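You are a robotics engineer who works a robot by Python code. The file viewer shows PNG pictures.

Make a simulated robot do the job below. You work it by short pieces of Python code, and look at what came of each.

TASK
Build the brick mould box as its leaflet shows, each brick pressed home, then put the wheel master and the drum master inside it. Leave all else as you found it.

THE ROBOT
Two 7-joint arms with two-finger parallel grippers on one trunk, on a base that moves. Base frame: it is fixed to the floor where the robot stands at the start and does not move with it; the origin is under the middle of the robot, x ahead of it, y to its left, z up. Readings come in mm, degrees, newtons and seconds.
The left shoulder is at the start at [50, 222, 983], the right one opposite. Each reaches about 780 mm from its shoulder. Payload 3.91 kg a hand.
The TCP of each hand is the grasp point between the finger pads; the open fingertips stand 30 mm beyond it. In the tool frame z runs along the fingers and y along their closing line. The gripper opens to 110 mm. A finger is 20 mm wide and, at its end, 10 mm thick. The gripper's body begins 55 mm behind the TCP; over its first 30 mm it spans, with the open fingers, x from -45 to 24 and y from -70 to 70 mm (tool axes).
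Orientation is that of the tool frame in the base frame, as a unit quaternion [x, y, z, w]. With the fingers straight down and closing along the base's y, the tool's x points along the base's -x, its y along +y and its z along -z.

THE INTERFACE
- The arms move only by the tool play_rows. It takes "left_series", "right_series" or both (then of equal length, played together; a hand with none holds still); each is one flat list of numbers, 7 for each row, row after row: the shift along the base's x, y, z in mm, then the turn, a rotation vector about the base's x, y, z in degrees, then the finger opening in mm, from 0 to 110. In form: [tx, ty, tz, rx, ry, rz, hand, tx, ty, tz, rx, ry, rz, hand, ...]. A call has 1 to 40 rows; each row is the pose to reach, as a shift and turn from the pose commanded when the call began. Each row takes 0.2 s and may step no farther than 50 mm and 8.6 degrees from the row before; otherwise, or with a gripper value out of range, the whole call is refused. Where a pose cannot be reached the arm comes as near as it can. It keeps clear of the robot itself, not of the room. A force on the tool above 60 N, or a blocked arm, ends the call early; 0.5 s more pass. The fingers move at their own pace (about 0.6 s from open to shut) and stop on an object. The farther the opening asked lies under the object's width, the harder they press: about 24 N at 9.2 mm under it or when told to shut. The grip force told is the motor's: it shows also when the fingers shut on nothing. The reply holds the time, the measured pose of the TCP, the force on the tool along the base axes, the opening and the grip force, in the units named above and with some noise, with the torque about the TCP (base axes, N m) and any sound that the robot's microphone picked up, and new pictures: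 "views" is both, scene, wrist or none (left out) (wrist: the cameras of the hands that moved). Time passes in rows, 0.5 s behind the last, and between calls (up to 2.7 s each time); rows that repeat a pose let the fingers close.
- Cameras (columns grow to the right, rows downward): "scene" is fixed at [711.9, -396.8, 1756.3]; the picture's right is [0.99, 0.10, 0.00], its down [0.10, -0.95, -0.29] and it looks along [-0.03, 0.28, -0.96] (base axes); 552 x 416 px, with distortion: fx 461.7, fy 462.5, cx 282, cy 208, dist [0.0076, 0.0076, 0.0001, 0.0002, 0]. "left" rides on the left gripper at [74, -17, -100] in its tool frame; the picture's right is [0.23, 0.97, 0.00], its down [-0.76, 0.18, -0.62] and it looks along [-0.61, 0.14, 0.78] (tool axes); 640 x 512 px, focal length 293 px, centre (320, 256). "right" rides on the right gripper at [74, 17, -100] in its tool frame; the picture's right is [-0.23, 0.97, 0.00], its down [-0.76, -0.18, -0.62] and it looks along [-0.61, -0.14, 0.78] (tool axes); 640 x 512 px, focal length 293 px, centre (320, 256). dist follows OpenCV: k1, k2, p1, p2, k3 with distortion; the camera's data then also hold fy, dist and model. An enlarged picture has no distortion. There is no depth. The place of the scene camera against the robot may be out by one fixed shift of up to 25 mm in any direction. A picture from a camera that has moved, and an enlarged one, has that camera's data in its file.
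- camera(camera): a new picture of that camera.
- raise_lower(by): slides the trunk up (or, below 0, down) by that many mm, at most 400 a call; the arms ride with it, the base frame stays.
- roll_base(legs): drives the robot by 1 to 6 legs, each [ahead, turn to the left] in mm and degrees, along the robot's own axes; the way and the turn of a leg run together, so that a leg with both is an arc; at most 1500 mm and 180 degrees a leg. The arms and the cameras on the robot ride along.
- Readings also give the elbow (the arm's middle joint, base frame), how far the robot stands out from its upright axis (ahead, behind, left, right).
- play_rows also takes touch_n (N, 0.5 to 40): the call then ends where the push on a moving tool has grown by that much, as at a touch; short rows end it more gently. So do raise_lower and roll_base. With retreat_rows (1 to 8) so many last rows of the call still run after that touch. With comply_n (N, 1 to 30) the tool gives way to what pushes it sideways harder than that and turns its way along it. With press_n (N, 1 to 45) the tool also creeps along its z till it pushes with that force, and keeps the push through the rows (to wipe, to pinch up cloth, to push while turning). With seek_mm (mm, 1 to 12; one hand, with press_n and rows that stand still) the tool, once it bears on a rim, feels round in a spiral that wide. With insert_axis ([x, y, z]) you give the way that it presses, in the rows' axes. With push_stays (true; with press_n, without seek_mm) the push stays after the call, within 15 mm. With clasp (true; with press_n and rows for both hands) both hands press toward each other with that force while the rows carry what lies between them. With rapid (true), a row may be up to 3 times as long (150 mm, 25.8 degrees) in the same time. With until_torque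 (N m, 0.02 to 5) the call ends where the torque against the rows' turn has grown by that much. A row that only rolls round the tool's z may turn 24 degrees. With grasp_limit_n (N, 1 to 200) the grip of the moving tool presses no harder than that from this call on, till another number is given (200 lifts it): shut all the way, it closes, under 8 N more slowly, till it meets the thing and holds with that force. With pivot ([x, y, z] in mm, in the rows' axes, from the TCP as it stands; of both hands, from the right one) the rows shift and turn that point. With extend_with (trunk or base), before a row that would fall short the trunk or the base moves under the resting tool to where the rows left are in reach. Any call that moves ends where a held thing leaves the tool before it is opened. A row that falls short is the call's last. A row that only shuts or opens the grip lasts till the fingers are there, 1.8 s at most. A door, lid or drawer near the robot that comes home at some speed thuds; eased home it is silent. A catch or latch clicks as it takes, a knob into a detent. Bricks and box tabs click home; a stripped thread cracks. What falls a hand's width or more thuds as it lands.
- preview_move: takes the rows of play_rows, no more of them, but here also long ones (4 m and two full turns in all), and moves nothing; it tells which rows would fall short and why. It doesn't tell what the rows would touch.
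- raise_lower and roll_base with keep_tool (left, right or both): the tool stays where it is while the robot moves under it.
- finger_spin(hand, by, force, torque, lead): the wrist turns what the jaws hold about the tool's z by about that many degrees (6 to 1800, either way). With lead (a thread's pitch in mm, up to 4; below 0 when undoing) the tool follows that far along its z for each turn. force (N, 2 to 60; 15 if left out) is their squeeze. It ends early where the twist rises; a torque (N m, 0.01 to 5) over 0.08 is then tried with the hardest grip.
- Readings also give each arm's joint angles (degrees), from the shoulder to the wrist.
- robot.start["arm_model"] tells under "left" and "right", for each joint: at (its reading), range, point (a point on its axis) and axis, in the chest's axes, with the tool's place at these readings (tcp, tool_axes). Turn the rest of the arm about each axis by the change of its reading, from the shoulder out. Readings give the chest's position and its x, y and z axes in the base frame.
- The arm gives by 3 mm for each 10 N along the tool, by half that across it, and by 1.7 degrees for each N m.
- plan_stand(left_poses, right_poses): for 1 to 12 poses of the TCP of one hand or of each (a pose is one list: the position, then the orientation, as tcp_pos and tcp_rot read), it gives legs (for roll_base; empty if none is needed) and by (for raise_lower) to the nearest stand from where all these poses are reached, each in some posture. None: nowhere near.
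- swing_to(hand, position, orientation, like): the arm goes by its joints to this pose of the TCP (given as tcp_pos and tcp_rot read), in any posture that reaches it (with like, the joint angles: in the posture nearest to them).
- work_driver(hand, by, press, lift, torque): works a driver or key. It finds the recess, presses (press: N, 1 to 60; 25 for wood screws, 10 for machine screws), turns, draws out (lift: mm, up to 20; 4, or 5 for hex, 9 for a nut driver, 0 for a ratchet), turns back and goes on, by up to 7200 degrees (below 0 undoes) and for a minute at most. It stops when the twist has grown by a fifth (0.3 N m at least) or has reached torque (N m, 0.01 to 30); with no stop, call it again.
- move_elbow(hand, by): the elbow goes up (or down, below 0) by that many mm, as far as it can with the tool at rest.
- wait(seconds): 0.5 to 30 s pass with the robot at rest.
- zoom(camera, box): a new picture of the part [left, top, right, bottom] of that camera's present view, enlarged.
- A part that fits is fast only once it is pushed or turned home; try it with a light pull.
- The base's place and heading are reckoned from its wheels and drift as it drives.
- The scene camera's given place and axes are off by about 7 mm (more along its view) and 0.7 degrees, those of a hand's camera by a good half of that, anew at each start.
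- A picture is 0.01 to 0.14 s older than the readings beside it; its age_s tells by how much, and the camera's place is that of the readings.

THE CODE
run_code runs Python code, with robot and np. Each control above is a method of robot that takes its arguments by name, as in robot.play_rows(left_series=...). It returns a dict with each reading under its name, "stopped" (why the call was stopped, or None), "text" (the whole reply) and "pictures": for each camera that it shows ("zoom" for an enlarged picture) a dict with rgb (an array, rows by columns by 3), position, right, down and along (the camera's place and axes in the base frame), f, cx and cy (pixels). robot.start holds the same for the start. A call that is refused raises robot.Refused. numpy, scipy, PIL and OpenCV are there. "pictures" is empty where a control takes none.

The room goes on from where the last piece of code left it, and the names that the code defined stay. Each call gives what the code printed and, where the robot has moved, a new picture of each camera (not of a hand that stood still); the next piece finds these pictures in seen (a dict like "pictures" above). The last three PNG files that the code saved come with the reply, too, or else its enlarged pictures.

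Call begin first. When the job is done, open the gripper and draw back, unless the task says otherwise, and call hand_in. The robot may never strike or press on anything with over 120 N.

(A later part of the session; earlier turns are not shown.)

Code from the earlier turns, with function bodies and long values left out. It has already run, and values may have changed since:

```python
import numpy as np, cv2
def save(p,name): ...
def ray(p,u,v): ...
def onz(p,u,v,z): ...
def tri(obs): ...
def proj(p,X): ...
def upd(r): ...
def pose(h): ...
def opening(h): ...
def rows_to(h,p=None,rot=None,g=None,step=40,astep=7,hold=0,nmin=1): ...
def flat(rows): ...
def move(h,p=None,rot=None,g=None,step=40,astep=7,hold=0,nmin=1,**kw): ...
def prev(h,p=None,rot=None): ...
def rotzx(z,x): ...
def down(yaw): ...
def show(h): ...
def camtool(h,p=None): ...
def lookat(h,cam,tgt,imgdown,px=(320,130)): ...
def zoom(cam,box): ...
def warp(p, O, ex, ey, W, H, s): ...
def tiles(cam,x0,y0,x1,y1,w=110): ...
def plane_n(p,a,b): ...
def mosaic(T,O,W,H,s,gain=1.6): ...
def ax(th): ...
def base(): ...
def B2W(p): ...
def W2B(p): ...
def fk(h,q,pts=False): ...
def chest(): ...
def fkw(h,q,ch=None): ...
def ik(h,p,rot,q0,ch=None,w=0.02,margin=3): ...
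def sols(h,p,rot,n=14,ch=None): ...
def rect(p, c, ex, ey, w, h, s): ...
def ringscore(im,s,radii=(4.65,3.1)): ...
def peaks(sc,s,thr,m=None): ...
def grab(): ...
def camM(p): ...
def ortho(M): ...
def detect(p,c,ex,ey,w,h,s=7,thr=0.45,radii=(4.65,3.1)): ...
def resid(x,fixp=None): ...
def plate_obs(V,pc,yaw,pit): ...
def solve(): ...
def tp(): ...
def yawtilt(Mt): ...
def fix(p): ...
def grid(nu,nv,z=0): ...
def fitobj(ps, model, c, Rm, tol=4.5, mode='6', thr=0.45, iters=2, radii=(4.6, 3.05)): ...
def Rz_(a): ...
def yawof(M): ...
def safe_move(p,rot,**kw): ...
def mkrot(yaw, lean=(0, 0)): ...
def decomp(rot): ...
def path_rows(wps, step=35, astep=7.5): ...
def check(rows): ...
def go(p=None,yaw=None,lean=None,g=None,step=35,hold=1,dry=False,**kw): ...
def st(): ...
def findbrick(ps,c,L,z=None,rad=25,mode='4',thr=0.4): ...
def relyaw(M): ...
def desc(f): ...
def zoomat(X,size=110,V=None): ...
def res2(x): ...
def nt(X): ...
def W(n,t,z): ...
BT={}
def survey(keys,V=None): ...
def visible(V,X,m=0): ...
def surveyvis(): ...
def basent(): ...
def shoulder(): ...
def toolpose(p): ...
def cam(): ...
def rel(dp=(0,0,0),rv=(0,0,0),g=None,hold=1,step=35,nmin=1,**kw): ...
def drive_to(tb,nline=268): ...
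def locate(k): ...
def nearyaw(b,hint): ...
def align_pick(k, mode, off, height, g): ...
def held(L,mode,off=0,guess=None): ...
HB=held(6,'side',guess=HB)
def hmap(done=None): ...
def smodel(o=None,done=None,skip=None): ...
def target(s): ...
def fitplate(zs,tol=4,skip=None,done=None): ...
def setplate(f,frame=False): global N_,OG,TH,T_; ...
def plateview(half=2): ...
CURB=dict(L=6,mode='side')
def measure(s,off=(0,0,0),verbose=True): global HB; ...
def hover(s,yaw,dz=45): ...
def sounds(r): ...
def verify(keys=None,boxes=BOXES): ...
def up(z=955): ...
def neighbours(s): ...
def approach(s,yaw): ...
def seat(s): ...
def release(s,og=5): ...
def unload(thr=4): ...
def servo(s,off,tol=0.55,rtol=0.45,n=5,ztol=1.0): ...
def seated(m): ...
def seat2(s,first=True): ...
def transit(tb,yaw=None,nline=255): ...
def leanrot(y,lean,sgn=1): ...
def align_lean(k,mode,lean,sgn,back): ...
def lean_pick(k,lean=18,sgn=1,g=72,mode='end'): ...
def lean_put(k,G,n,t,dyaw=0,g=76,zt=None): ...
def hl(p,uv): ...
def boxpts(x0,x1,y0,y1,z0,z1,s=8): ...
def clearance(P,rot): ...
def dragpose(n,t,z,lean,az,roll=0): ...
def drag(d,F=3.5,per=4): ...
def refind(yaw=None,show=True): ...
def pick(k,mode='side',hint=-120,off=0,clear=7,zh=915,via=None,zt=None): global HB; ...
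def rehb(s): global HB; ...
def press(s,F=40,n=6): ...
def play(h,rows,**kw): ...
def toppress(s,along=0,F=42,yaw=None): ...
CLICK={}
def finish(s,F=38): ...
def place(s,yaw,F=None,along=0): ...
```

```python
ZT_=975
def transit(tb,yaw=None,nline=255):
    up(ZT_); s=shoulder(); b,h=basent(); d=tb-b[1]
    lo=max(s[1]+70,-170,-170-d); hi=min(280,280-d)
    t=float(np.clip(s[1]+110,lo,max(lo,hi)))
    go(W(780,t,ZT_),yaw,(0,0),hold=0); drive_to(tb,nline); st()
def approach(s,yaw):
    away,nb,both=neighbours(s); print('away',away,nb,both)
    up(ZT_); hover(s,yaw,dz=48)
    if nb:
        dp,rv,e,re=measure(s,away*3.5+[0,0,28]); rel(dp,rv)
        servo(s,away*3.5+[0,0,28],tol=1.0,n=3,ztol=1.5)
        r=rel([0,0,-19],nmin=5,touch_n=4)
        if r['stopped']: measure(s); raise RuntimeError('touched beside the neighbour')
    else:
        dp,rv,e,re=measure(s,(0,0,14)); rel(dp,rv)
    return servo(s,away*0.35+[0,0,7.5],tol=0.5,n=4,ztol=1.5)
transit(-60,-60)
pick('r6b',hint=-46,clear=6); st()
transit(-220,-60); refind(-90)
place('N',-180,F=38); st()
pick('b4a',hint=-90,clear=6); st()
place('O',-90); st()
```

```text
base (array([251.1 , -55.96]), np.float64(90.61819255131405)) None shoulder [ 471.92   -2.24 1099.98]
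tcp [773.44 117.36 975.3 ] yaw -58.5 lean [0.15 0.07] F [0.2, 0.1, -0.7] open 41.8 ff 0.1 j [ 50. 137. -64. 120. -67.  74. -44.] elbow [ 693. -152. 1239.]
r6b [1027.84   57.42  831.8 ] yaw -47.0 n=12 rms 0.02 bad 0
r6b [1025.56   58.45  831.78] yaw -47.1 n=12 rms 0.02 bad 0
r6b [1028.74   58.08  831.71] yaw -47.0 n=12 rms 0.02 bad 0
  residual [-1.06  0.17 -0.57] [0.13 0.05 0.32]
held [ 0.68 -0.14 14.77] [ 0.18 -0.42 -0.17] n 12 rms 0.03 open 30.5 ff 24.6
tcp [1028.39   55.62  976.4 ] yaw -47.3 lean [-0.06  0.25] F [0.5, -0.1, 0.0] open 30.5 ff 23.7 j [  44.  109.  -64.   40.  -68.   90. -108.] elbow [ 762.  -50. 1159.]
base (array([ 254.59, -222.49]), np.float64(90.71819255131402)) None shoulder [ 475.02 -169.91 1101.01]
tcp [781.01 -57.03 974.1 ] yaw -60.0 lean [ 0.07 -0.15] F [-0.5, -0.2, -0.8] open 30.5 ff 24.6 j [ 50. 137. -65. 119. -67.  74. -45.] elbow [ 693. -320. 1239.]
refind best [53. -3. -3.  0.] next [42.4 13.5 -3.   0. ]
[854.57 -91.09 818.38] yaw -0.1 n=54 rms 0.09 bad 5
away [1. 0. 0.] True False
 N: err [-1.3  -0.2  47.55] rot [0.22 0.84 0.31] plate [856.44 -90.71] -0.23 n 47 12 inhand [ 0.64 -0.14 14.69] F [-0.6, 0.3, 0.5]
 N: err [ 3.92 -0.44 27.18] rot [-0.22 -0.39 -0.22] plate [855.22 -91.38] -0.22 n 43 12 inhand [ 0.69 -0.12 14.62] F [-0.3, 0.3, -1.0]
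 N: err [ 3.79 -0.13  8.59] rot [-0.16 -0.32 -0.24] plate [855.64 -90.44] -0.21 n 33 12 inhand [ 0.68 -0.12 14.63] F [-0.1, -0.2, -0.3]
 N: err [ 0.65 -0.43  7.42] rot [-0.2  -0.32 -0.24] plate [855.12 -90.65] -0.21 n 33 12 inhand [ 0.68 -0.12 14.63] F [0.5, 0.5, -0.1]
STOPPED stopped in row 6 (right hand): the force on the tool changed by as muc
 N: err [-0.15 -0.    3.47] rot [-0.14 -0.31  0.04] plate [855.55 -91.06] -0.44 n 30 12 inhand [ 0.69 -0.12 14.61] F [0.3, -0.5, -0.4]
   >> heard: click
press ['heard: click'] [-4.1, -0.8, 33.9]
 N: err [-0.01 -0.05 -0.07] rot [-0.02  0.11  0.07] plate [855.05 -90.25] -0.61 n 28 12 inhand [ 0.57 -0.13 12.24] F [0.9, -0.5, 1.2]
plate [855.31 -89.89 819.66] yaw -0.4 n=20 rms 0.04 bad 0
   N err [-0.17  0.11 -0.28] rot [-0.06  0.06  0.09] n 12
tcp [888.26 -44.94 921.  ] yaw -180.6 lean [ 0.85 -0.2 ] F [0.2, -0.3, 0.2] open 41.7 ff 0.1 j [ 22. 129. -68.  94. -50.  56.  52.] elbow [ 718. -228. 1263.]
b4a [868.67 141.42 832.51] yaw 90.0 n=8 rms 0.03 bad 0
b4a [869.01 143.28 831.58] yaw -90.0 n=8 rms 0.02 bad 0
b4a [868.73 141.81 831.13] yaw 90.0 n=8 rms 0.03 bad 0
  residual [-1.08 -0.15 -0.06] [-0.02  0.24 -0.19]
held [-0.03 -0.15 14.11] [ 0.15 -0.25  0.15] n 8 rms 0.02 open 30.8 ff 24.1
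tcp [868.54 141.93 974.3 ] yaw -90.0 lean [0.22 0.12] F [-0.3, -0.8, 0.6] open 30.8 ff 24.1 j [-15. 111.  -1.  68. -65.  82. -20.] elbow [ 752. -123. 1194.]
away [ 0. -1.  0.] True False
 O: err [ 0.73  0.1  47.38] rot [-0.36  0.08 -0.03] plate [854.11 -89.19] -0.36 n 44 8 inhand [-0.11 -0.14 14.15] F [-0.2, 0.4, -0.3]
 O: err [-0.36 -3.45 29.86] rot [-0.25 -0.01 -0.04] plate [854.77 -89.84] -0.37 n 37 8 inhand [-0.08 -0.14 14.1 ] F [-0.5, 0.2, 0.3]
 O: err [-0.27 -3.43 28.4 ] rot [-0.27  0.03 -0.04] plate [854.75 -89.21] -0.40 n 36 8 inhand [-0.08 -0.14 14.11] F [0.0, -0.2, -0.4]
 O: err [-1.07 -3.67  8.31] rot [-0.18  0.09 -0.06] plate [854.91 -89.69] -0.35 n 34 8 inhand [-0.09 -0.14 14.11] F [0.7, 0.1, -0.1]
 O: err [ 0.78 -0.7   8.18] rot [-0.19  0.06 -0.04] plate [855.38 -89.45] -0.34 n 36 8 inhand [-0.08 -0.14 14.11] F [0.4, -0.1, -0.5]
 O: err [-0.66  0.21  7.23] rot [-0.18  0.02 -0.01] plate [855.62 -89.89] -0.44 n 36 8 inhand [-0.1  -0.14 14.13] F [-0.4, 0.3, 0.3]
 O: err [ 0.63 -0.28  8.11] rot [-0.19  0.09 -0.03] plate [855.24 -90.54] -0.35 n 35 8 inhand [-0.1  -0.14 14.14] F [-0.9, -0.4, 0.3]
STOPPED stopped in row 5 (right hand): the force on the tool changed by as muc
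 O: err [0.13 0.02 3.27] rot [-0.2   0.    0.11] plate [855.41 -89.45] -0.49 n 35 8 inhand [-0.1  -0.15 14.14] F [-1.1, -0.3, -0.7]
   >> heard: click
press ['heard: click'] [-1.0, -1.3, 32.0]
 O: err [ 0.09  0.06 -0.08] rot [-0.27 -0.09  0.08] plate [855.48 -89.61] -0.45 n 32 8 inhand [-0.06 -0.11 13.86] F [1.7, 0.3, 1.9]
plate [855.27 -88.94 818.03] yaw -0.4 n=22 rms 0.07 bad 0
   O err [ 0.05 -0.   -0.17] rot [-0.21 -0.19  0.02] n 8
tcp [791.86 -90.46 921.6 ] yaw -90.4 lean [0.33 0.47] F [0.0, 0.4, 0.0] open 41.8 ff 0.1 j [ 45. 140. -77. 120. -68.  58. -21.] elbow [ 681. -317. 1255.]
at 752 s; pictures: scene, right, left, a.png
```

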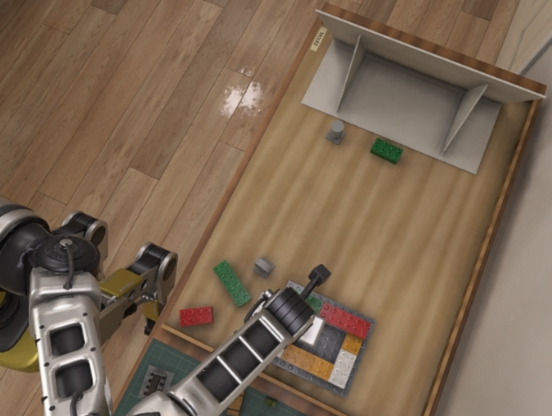

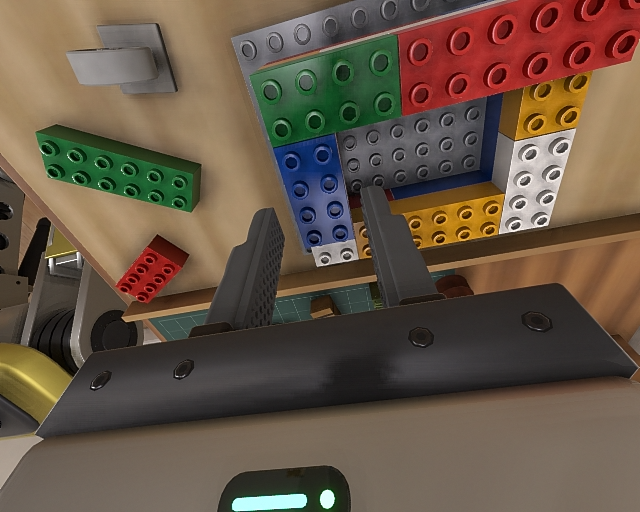

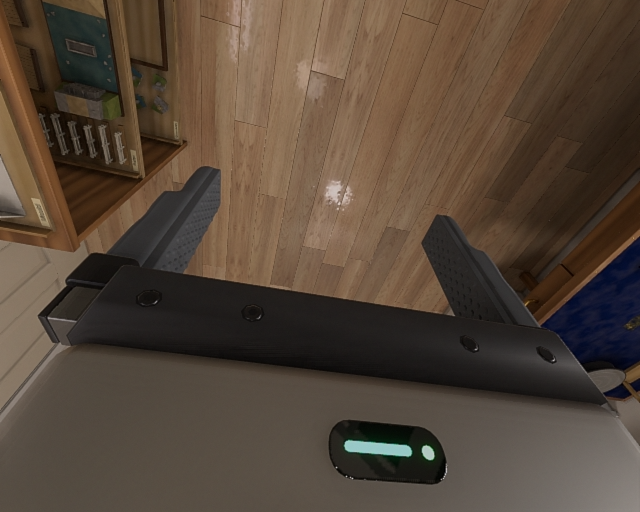

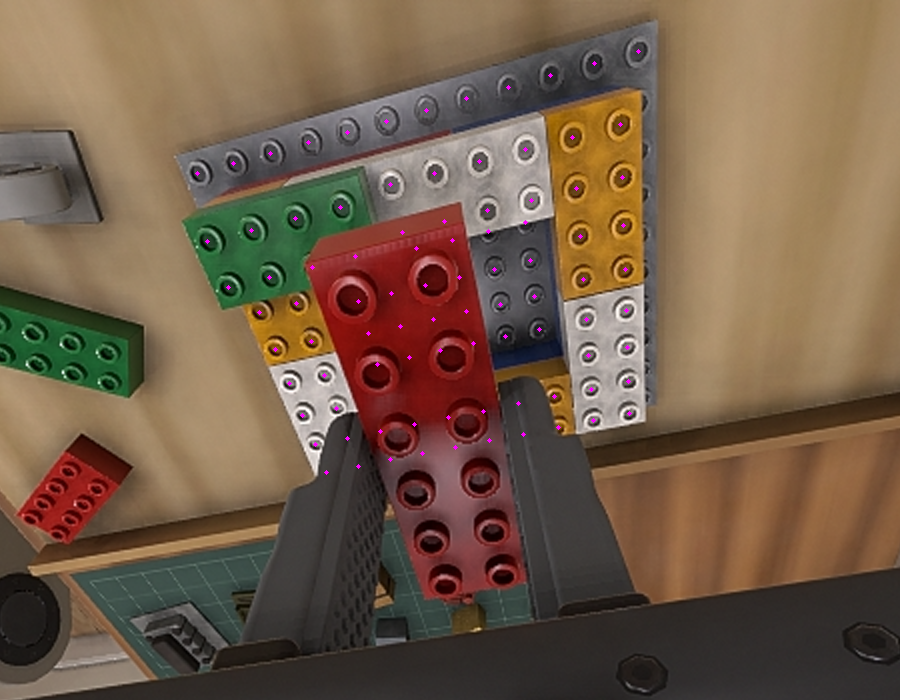

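```python
transit(-340,-60); refind(-90)
pick('g6',hint=-30,clear=5,zh=925); st()
place('P',0,F=38); st()
transit(0,-90)
go(W(830,250,965),-120,(0,15)); locate('g4a')
for y in (nearyaw(BT['g4a']['yaw'],-180),nearyaw(BT['g4a']['yaw'],0)):
    print(y,clearance(W(*BT['g4a']['p'][:2],890),mkrot(y)))
```

```text
base (array([ 252.69, -332.09]), np.float64(90.41819255131406)) None shoulder [ 474.94 -284.35 1099.43]
tcp [ 780.91 -167.98  974.2 ] yaw -59.6 lean [-0.22  0.08] F [0.4, 0.2, 0.7] open 41.8 ff 0.1 j [ 52. 136. -65. 118. -68.  76. -44.] elbow [ 697. -435. 1228.]
refind best [71.1  0.  -1.5  0. ] next [61.5 15.  -1.5  0. ]
[854.67 -90.23 819.74] yaw -0.4 n=77 rms 0.09 bad 4
g6 [657.69 -64.39 831.99] yaw -30.4 n=12 rms 0.03 bad 0
g6 [656.8  -64.23 832.37] yaw -30.4 n=12 rms 0.03 bad 0
g6 [657.34 -63.13 831.42] yaw -30.4 n=12 rms 0.03 bad 0
  residual [ 0.16 -0.19 -0.47] [-0.05  0.26  0.12]
held [-0.15 -0.12 15.35] [ 0.05  0.18 -0.13] n 12 rms 0.05 open 30.6 ff 23.9
tcp [656.22 -65.54 975.5 ] yaw -30.5 lean [0.24 0.09] F [0.4, -1.3, -0.9] open 30.6 ff 23.9 j [ 38. 113. -35. 128. -73.  83. -36.] elbow [ 756. -333. 1196.]
away [ 0. -1.  0.] True False
 P: err [-0.79  4.23 49.84] rot [-0.44 -0.02  0.07] plate [854.33 -90.86] -0.46 n 42 12 inhand [-0.22 -0.09 15.38] F [0.4, 0.1, 0.0]
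 P: err [ 0.62 -3.09 27.33] rot [-0.01  0.26  0.04] plate [855.39 -91.03] -0.54 n 40 12 inhand [-0.21 -0.09 15.36] F [-0.3, 0.4, -0.6]
 P: err [-1.25 -4.35  9.1 ] rot [0.01 0.25 0.02] plate [853.66 -90.36] -0.48 n 24 12 inhand [-0.18 -0.08 15.32] F [0.3, -0.5, -0.7]
 P: err [ 0.42 -0.23  7.56] rot [0.06 0.21 0.04] plate [854.79 -92.  ] -0.52 n 25 12 inhand [-0.19 -0.08 15.34] F [0.1, -0.7, 0.0]
STOPPED stopped in row 6 (right hand): the force on the tool changed by as muc
 P: err [ 0.14 -0.05  3.58] rot [ 0.07  0.16 -0.12] plate [852.96 -91.84] -0.39 n 25 12 inhand [-0.2  -0.09 15.36] F [-1.2, 0.2, 0.2]
press [] [-2.9, -2.4, 34.1]
 P: err [ 0.07 -0.14  2.75] rot [ 0.35 -0.15 -0.12] plate [854.65 -90.55] -0.39 n 24 12 inhand [-0.06 -0.12 12.01] F [0.6, 0.5, 2.5]
NOT HOME
   >> heard: click
press ['heard: click'] [-3.4, -2.7, 40.6]
 P: err [ 0.05 -0.16  0.13] rot [ 0.49 -0.01 -0.13] plate [853.93 -89.59] -0.41 n 23 12 inhand [-0.07 -0.09 11.82] F [-1.3, -0.7, 3.6]
plate [854.48 -90.96 819.28] yaw -0.3 n=20 rms 0.10 bad 1
   P err [ 0.16 -0.18  0.1 ] rot [ 0.44  0.11 -0.15] n 11
tcp [ 822.35 -140.26  920.5 ] yaw -0.5 lean [0.01 0.58] F [0.0, 0.3, -0.6] open 41.6 ff 0.0 j [  50.  125.  -71.  108.  -73.   70. -105.] elbow [ 732. -399. 1201.]
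base (array([252.22,  -9.6 ]), np.float64(89.91819255131406)) None shoulder [ 476.9    42.8  1097.01]
tcp [781.71 152.32 975.8 ] yaw -90.7 lean [-0.16 -0.03] F [0.5, 0.4, -0.8] open 41.6 ff 0.0 j [ 45. 139. -63. 119. -63.  70. -17.] elbow [ 683. -102. 1255.]
g4a [825.43 338.49 831.64] yaw -4.4 n=6 rms 0.02 bad 0
-184.41184270040765 {'body': {'panel': 69, 'gusset': 93, 'nmax': 855, 'zmin': 945}, 'back': {'panel': 53, 'gusset': 94, 'nmax': 870, 'zmin': 975}, 'cam': {'panel': 110, 'gusset': 115, 'nmax': 924, 'zmin': 975}, 'wrist': {'panel': 42, 'gusset': 125, 'nmax': 881, 'zmin': 1020}}
-4.411842700407632 {'body': {'panel': 71, 'gusset': 82, 'nmax': 876, 'zmin': 945}, 'back': {'panel': 53, 'gusset': 88, 'nmax': 878, 'zmin': 975}, 'cam': {'panel': 70, 'gusset': 75, 'nmax': 794, 'zmin': 975}, 'wrist': {'panel': 42, 'gusset': 125, 'nmax': 881, 'zmin': 1020}}
at 792 s; pictures: scene, right, left, a.png
```

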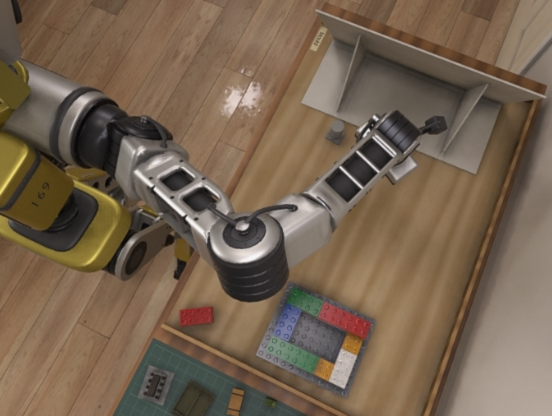

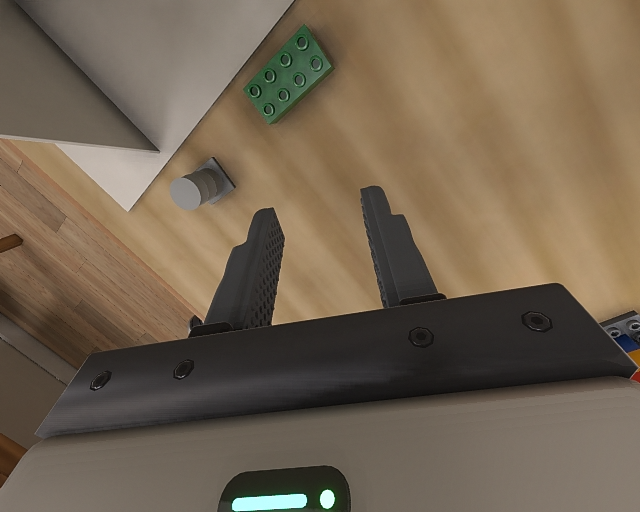

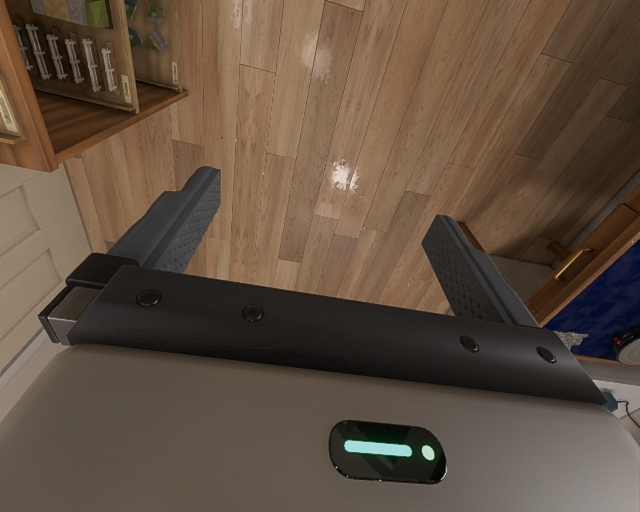

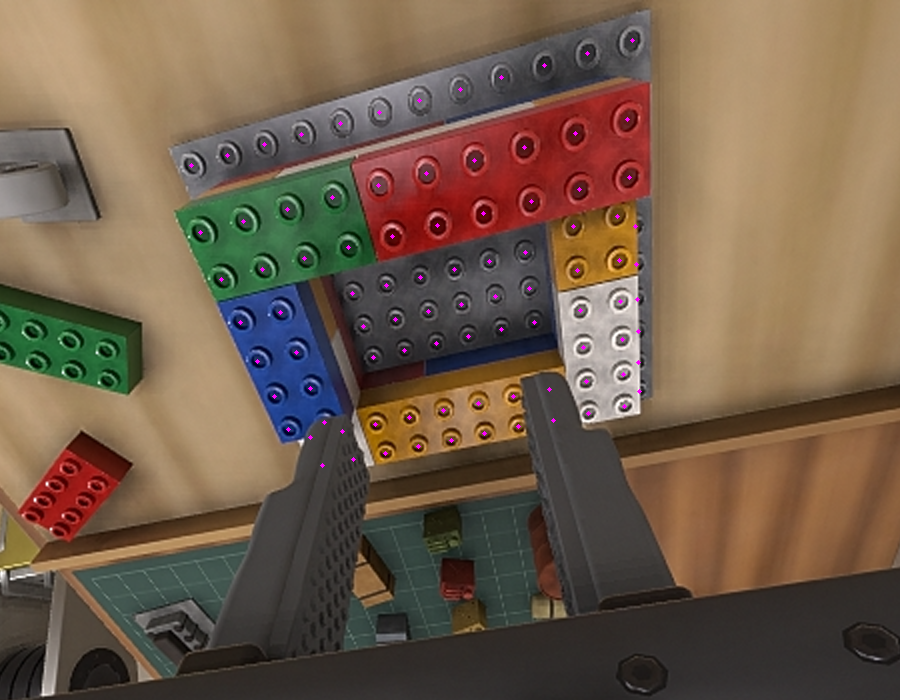

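```python
pick('g4a',hint=-180,clear=5,zh=890,via=(0,-80)); st()
transit(-290,-90); refind(-90)
place('Q',-90,F=34); st()
transit(-400,-90); refind(-90)
go(W(640,-130,975),-149,(0,0),g=44); st(); locate('r4b')
```

```text
g4a [825.72 337.54 830.91] yaw -4.5 n=6 rms 0.03 bad 0
g4a [825.19 338.75 831.98] yaw -4.5 n=6 rms 0.02 bad 0
g4a [824.6  338.13 831.78] yaw -4.5 n=6 rms 0.03 bad 0
  residual [ 0.01 -1.19 -0.35] [ 0.23 -0.11  0.14]
held [ 0.45 -0.1  14.95] [-0.02  0.1   0.16] n 6 rms 0.02 open 30.4 ff 23.8
tcp [822.92 259.6  975.7 ] yaw -184.6 lean [ 0.13 -0.1 ] F [0.4, 0.5, -0.1] open 30.4 ff 24.2 j [ 13. 129. -41.  97. -52.  66.  74.] elbow [ 718.   14. 1274.]
base (array([ 250.99, -281.99]), np.float64(89.51819255131403)) None shoulder [ 475.6  -236.21 1096.81]
tcp [ 781.59 -126.61  974.2 ] yaw -90.4 lean [-0.22 -0.12] F [0.1, -0.7, -0.4] open 30.4 ff 24.5 j [ 46. 139. -64. 119. -64.  71. -17.] elbow [ 683. -383. 1252.]
refind best [49.5  0.  -4.5  0. ] next [41.  16.5 -4.5  0. ]
[855.   -95.18 818.82] yaw -0.6 n=53 rms 0.10 bad 4
away [ 0. -1.  0.] True False
 Q: err [-1.15 -0.64 47.2 ] rot [-0.3  -0.03  0.28] plate [856.43 -94.68] -0.65 n 41 6 inhand [ 0.35 -0.16 15.18] F [-0.1, -0.3, -0.5]
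 Q: err [ 0.1  -3.54 28.13] rot [ 0.16  0.25 -0.24] plate [855.96 -95.53] -0.67 n 42 6 inhand [ 0.33 -0.16 15.21] F [-0.3, 0.0, -0.5]
STOPPED stopped in row 3 (right hand): the force on the tool changed by as muc
 Q: err [ 0.48 -3.51 22.9 ] rot [ 0.27  0.23 -0.2 ] plate [855.65 -96.14] -0.70 n 41 6 inhand [ 0.31 -0.16 15.21] F [-0.6, -0.2, 0.8]
Traceback (most recent call last):
  File "code90", line 4, in <module>
    place('Q',-90,F=34); st()
    ~~~~~^^^^^^^^^^^^^^
  File "code85", line 8, in place
    approach(s,yaw)
    ~~~~~~~~^^^^^^^
  File "code88", line 15, in approach
    if r['stopped']: measure(s); raise RuntimeError('touched beside the neighbour')
                                 ^^^^^^^^^^^^^^^^^^^^^^^^^^^^^^^^^^^^^^^^^^^^^^^^^^
RuntimeError: touched beside the neighbour
at 817 s; pictures: scene, right, left, a.png
```

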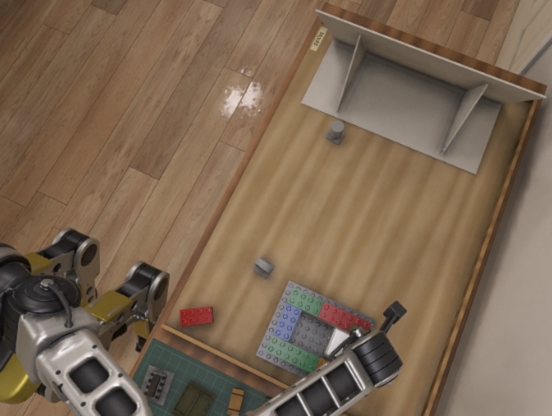

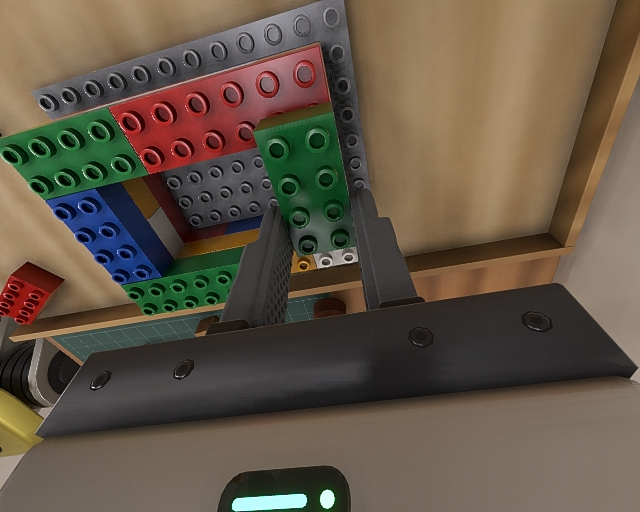

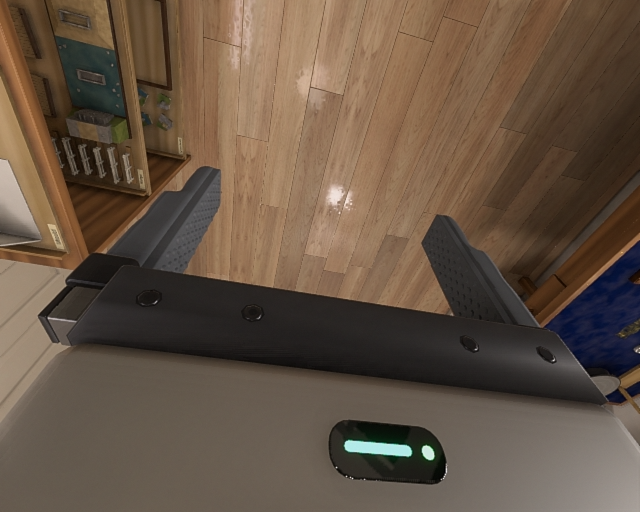

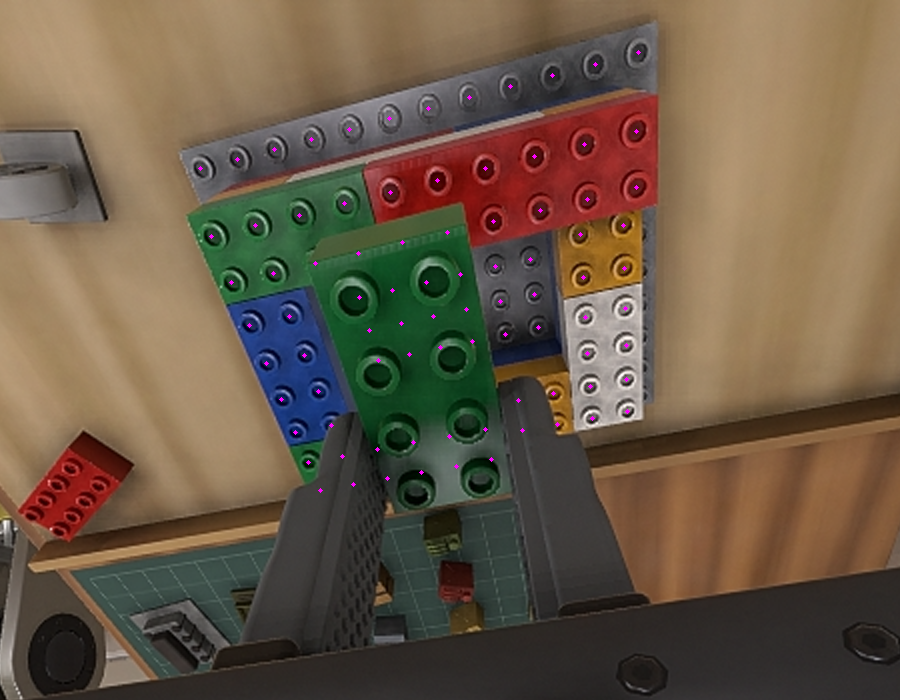

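```python
rel([0,0,15]); HB=(HB[0]+[16,0,0],HB[1]); HB=held(4,'side',guess=HB)
place('Q',-90,F=35,along=8); st()
```

```text
held [16.29 -0.14 15.23] [ 0.22 -0.07  0.09] n 8 rms 0.03 open 30.4 ff 24.0
away [ 0. -1.  0.] True False
 Q: err [-0.56 -0.15 47.85] rot [-0.09 -0.36 -0.27] plate [856.13 -93.57] -0.69 n 40 8 inhand [16.31 -0.14 15.24] F [-1.6, -0.2, 0.8]
 Q: err [ 0.66 -3.3  27.94] rot [-0.29  0.09  0.25] plate [855.02 -95.36] -0.73 n 37 8 inhand [16.3  -0.14 15.25] F [-0.3, -0.1, -0.7]
 Q: err [-0.79 -4.04  9.28] rot [-0.26  0.11  0.23] plate [855.83 -95.69] -0.59 n 30 8 inhand [16.3  -0.14 15.24] F [-0.5, 0.1, -0.9]
 Q: err [ 0.91 -0.29  6.92] rot [-0.24  0.13  0.25] plate [855.32 -96.16] -0.73 n 34 8 inhand [16.3  -0.14 15.25] F [0.3, -0.9, 0.0]
 Q: err [-0.18  0.23  7.99] rot [-0.23  0.14  0.22] plate [855.36 -95.71] -0.71 n 35 8 inhand [16.3  -0.14 15.25] F [-0.2, 1.1, -0.8]
 Q: err [-0.31  0.18  7.82] rot [-0.25  0.16  0.25] plate [855.39 -95.76] -0.71 n 34 8 inhand [16.3  -0.14 15.26] F [-0.6, -0.1, 0.6]
STOPPED stopped in row 5 (right hand): the force on the tool changed by as muc
 Q: err [ 0.47 -0.86  4.  ] rot [-0.08  0.12  0.24] plate [855.87 -94.96] -0.74 n 33 8 inhand [16.29 -0.15 15.25] F [0.0, -0.6, 1.0]
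STOPPED stopped in row 5 (right hand): the force on the tool changed by as muc
 Q: err [-0.07 -0.08  3.27] rot [0.05 0.05 0.07] plate [854.56 -94.83] -0.56 n 31 8 inhand [16.3  -0.14 15.24] F [-0.4, -0.3, -0.2]
press [] [-3.2, -0.4, 31.6]
 Q: err [-0.02 -0.25  0.39] rot [0.67 0.14 0.06] plate [854.27 -94.72] -0.50 n 29 8 inhand [16.15 -0.12 13.18] F [0.0, -1.3, 2.3]
plate [856.44 -94.46 819.18] yaw -0.4 n=25 rms 0.05 bad 0
   Q err [ 0.01 -0.24  0.53] rot [0.78 0.38 0.01] n 8
no click yet
STOPPED stopped in row 6 (right hand): the force on the tool changed by as muc
   >> heard: click
toppress Q [-4.0, -0.7, 41.9] z 0.8249127184966483 1.7249127184966255
plate [856.01 -95.02 818.85] yaw -0.4 n=34 rms 0.05 bad 0
   Q err [ 0.01 -0.11 -0.31] rot [-0.37  0.05 -0.02] n 8
tcp [918.06 -86.22 940.1 ] yaw -90.5 lean [ 0.54 -0.23] F [0.3, 0.1, -0.1] open 60.1 ff 0.1 j [ 36. 119. -62.  82. -64.  73. -34.] elbow [ 746. -304. 1205.]
at 843 s; pictures: scene, right, 1824_zoom.png, 1825_zoom.png, 1826_zoom.png
```

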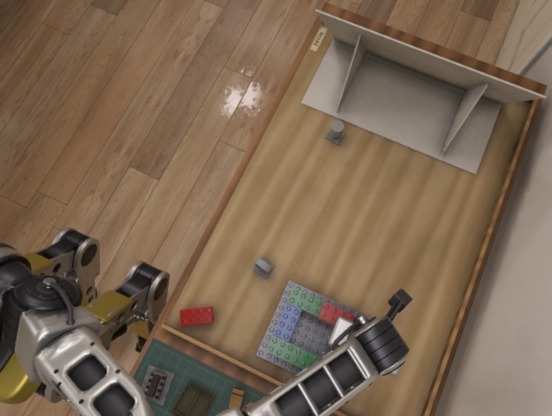

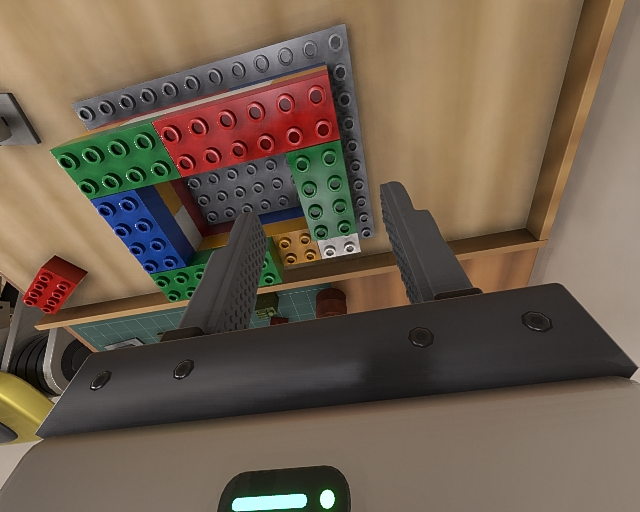

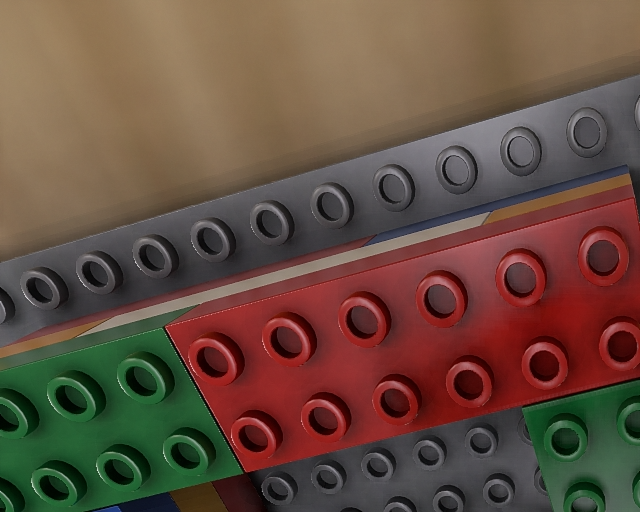

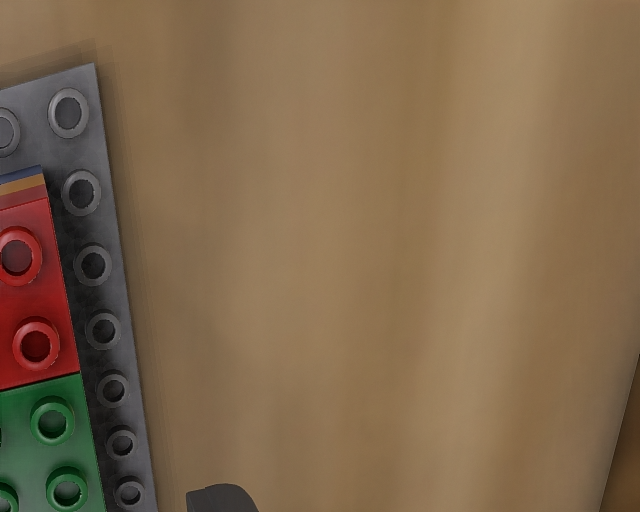

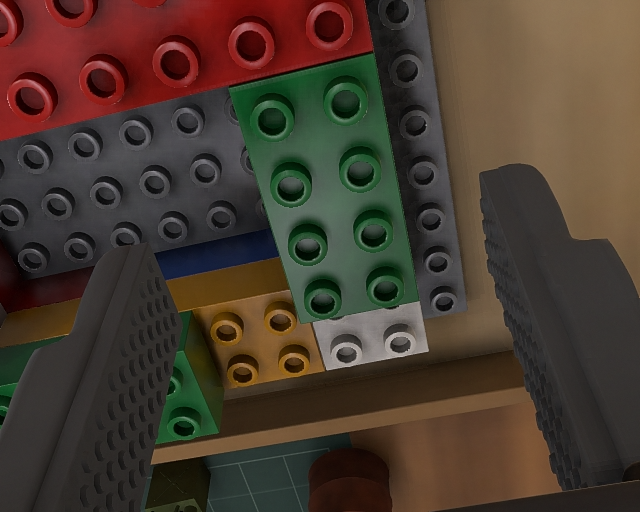

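```python
def locate(k):
    V=cam(); c=W(*BT[k]['p']); z=zoomat(c,size=BT[k]['L']*16+40,V=V)
    f=findbrick([z],c,BT[k]['L']); print(k,desc(f))
    assert f and f['n']>=BT[k]['L']*2-1 and f['rms']<0.15
    BT[k].update(p=nt(f['c']),yaw=relyaw(f['R'])); return f,z
transit(-400,-90); refind(-90)
BT['r4b']['p']=BT['r4b']['p']+[0,-8,0]
go(W(640,-140,975),-149,(0,0),g=44); st(); locate('r4b')
```

```text
base (array([ 255.85, -400.57]), np.float64(91.71819255131402)) None shoulder [ 477.74 -341.39 1096.5 ]
tcp [ 774.28 -144.18  976.4 ] yaw -87.5 lean [ 0.03 -0.16] F [-0.6, 0.1, 0.0] open 60.1 ff 0.1 j [ 35. 127. -49. 112. -64.  73.  -9.] elbow [ 724. -415. 1243.]
refind best [76.6 -1.5  0.   0. ] next [62.2 15.   0.   0. ]
[854.77 -94.67 819.77] yaw -0.5 n=76 rms 0.11 bad 3
tcp [ 638.07 -141.85  974.5 ] yaw -149.1 lean [-0.05 -0.15] F [0.2, 0.0, 1.4] open 44.2 ff 0.0 j [ 24. 133. -32. 134. -60.  64.  77.] elbow [ 704. -397. 1282.]
r4b [ 620.84 -155.49  830.84] yaw 30.1 n=8 rms 0.01 bad 0
at 854 s; pictures: scene, right, left, a.png
```

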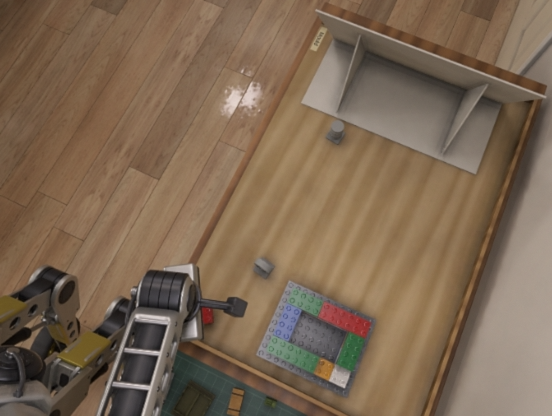

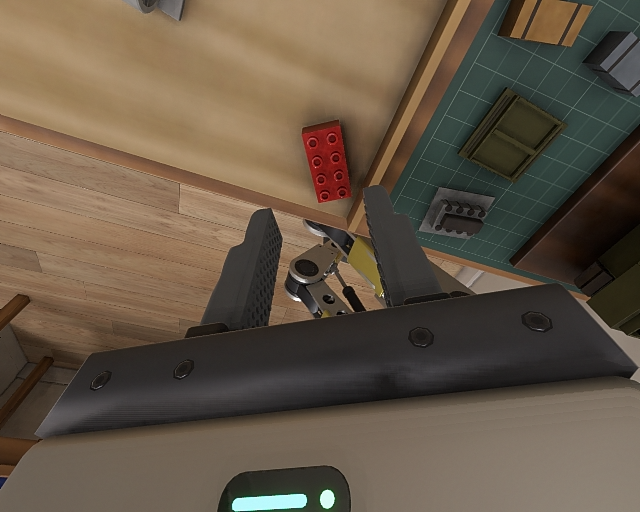

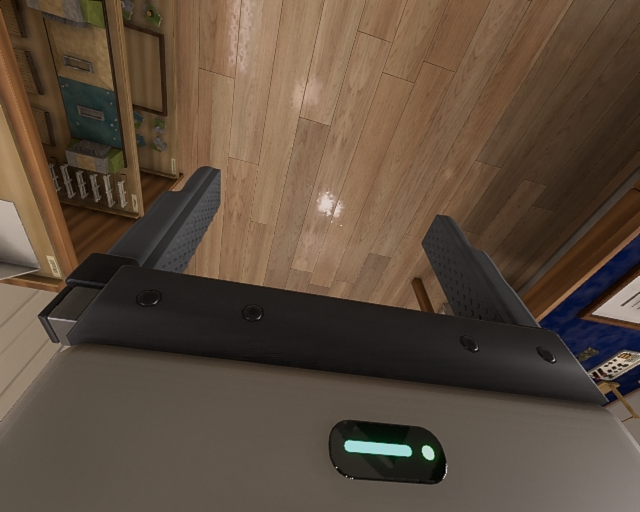

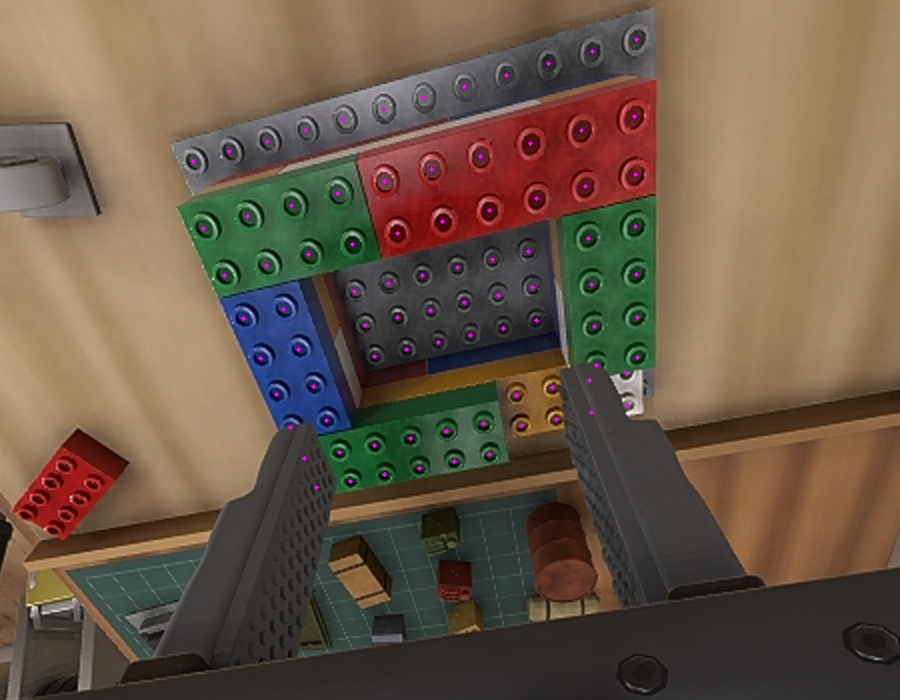

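```python
pick('r4b',hint=-149,off=-16,clear=5); st()
place('R',0,F=35,along=8); st()
```

```text
r4b [ 621.19 -154.61  832.39] yaw 30.1 n=8 rms 0.01 bad 0
r4b [ 620.63 -155.62  832.31] yaw 30.1 n=8 rms 0.02 bad 0
r4b [ 620.92 -154.48  832.4 ] yaw 30.0 n=8 rms 0.03 bad 0
  residual [-0.14  0.64  0.48] [0.22 0.28 0.12]
held [-16.17  -0.42  14.44] [ 0.07 -0.19  0.68] n 8 rms 0.03 open 30.5 ff 24.2
tcp [ 634.47 -149.23  977.5 ] yaw -150.0 lean [ 0.31 -0.11] F [0.3, -0.7, -0.2] open 30.5 ff 23.5 j [ 26. 133. -32. 136. -61.  65.  79.] elbow [ 706. -403. 1280.]
away [ 1. -1.  0.] True False
 R: err [-1.43  0.05 48.37] rot [-0.14  0.01 -0.77] plate [855.99 -94.68] -0.42 n 42 8 inhand [-15.95  -0.31  14.25] F [1.0, -0.4, -1.0]
 R: err [ 3.63 -3.37 27.07] rot [-0.13  0.02  0.12] plate [855.21 -94.98] -0.31 n 34 8 inhand [-15.94  -0.3   14.25] F [0.3, 0.0, -0.5]
 R: err [ 4.41 -2.69  8.48] rot [-0.09 -0.03  0.07] plate [855.52 -95.  ] -0.53 n 28 8 inhand [-15.92  -0.3   14.22] F [0.4, 0.2, -0.3]
 R: err [ 0.35 -0.64  7.71] rot [-0.13 -0.05  0.09] plate [855.41 -93.26] -0.43 n 31 8 inhand [-15.91  -0.29  14.21] F [0.2, 0.5, 0.2]
STOPPED stopped in row 5 (right hand): the force on the tool changed by as muc
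 R: err [ 0.09 -0.75  4.32] rot [-0.13 -0.02  0.1 ] plate [856.62 -94.75] -0.45 n 31 8 inhand [-15.92  -0.29  14.22] F [-0.1, 0.2, -0.4]
STOPPED stopped in row 5 (right hand): the force on the tool changed by as muc
 R: err [0.11 0.12 3.44] rot [-0.14 -0.09  0.15] plate [855.96 -93.85] -0.46 n 31 8 inhand [-15.94  -0.29  14.25] F [0.8, -0.5, -1.0]
press [] [-2.4, -1.6, 31.8]
 R: err [-0.28  0.09  0.71] rot [ 0.   -1.18  0.15] plate [856.23 -92.87] -0.22 n 30 8 inhand [-15.67  -0.19  12.1 ] F [-1.6, -1.0, 3.4]
NOT HOME
press [] [-3.6, -1.5, 39.3]
 R: err [-0.22  0.08  0.6 ] rot [-0.07 -0.9   0.15] plate [856.25 -92.78] -0.19 n 30 8 inhand [-15.7   -0.15  11.81] F [-2.1, -0.3, 3.3]
NOT HOME
Traceback (most recent call last):
  File "code93", line 3, in <module>
    place('R',0,F=35,along=8); st()
    ~~~~~^^^^^^^^^^^^^^^^^^^^
  File "code85", line 11, in place
    if not finish(s,F) and not finish(s,F+5): raise RuntimeError('not home')
                                              ^^^^^^^^^^^^^^^^^^^^^^^^^^^^^^
RuntimeError: not home
at 881 s; pictures: scene, right, 1902_zoom.png, 1903_zoom.png, 1904_zoom.png
```

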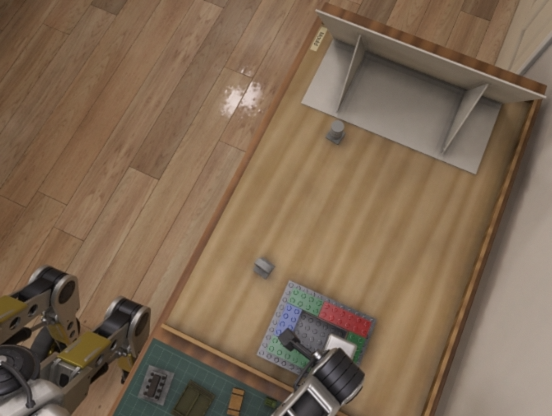

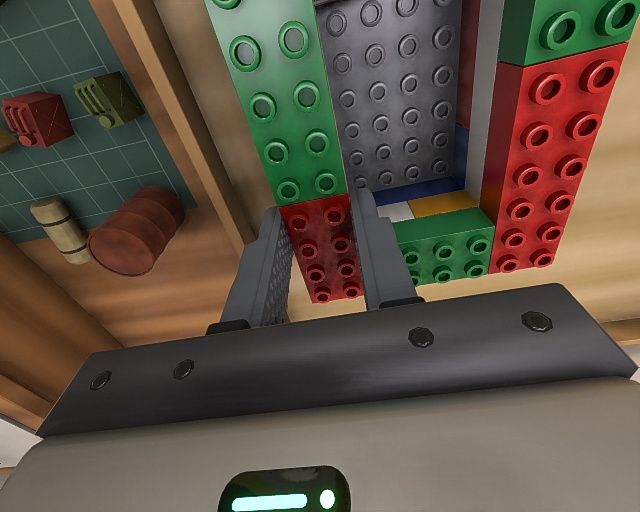

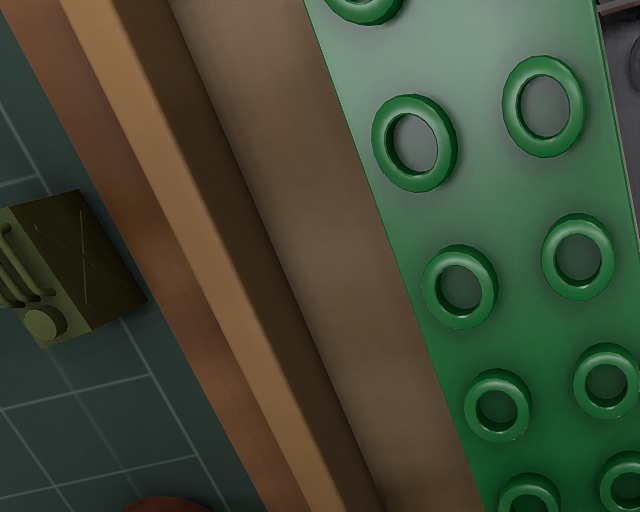

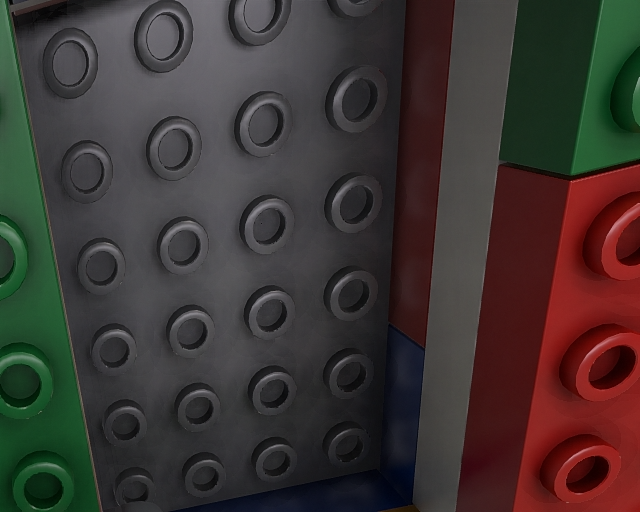

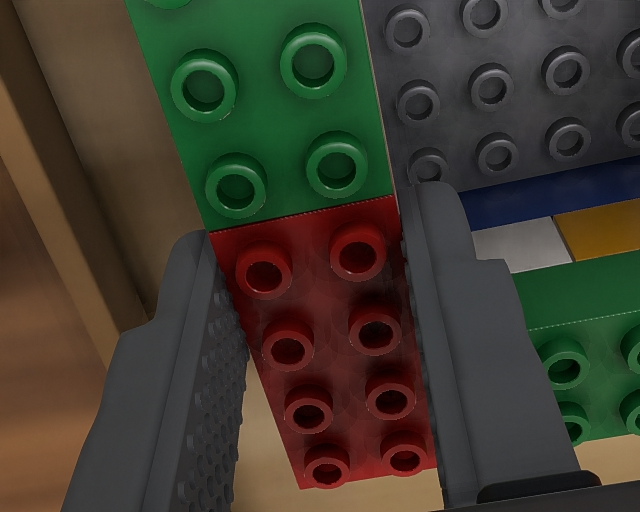

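```python
release('R'); toppress('R',8,F=43)
for s,a in (('P',16),('P',-20),('O',0),('M',0),('N',-16),('N',20),('Q',-4)):
    toppress(s,a,F=43,yaw=-90 if s!='P' else -45)
```

```text
plate [855.57 -93.5  818.41] yaw -0.4 n=21 rms 0.05 bad 0
   R err [ 0.13 -0.24  0.6 ] rot [ 0.24 -0.61  0.22] n 8
STOPPED stopped in row 4 (right hand): the force on the tool changed by as muc
   >> heard: click
toppress R [-3.1, -0.2, 42.7] z 0.8876935067837621 1.0876935067838076
STOPPED stopped in row 5 (right hand): the force on the tool changed by as muc
toppress P [-1.0, -3.1, 42.6] z 0.5876935067838076 0.38769350678376213
STOPPED stopped in row 5 (right hand): the force on the tool changed by as muc
toppress P [-2.9, -4.2, 40.9] z 1.6876935067838303 1.3876935067837621
STOPPED stopped in row 6 (right hand): the force on the tool changed by as muc
toppress O [-3.1, -4.2, 42.3] z 1.1876935067838303 1.0876935067838076
STOPPED stopped in row 6 (right hand): the force on the tool changed by as muc
toppress M [-1.5, -4.3, 43.4] z 0.48769350678378487 0.38769350678376213
STOPPED stopped in row 5 (right hand): the force on the tool changed by as muc
toppress N [-1.2, 0.2, 43.3] z 1.5876935067838076 1.4876935067837849
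STOPPED stopped in row 5 (right hand): the force on the tool changed by as muc
toppress N [1.8, 1.5, 43.6] z -0.11230649321623787 -0.2123064932162606
STOPPED stopped in row 5 (right hand): the force on the tool changed by as muc
toppress Q [-3.3, -0.4, 43.3] z 2.1876935067838303 1.9876935067837849
at 958 s; pictures: scene, right, 1908_zoom.png, 1909_zoom.png, 1910_zoom.png
```

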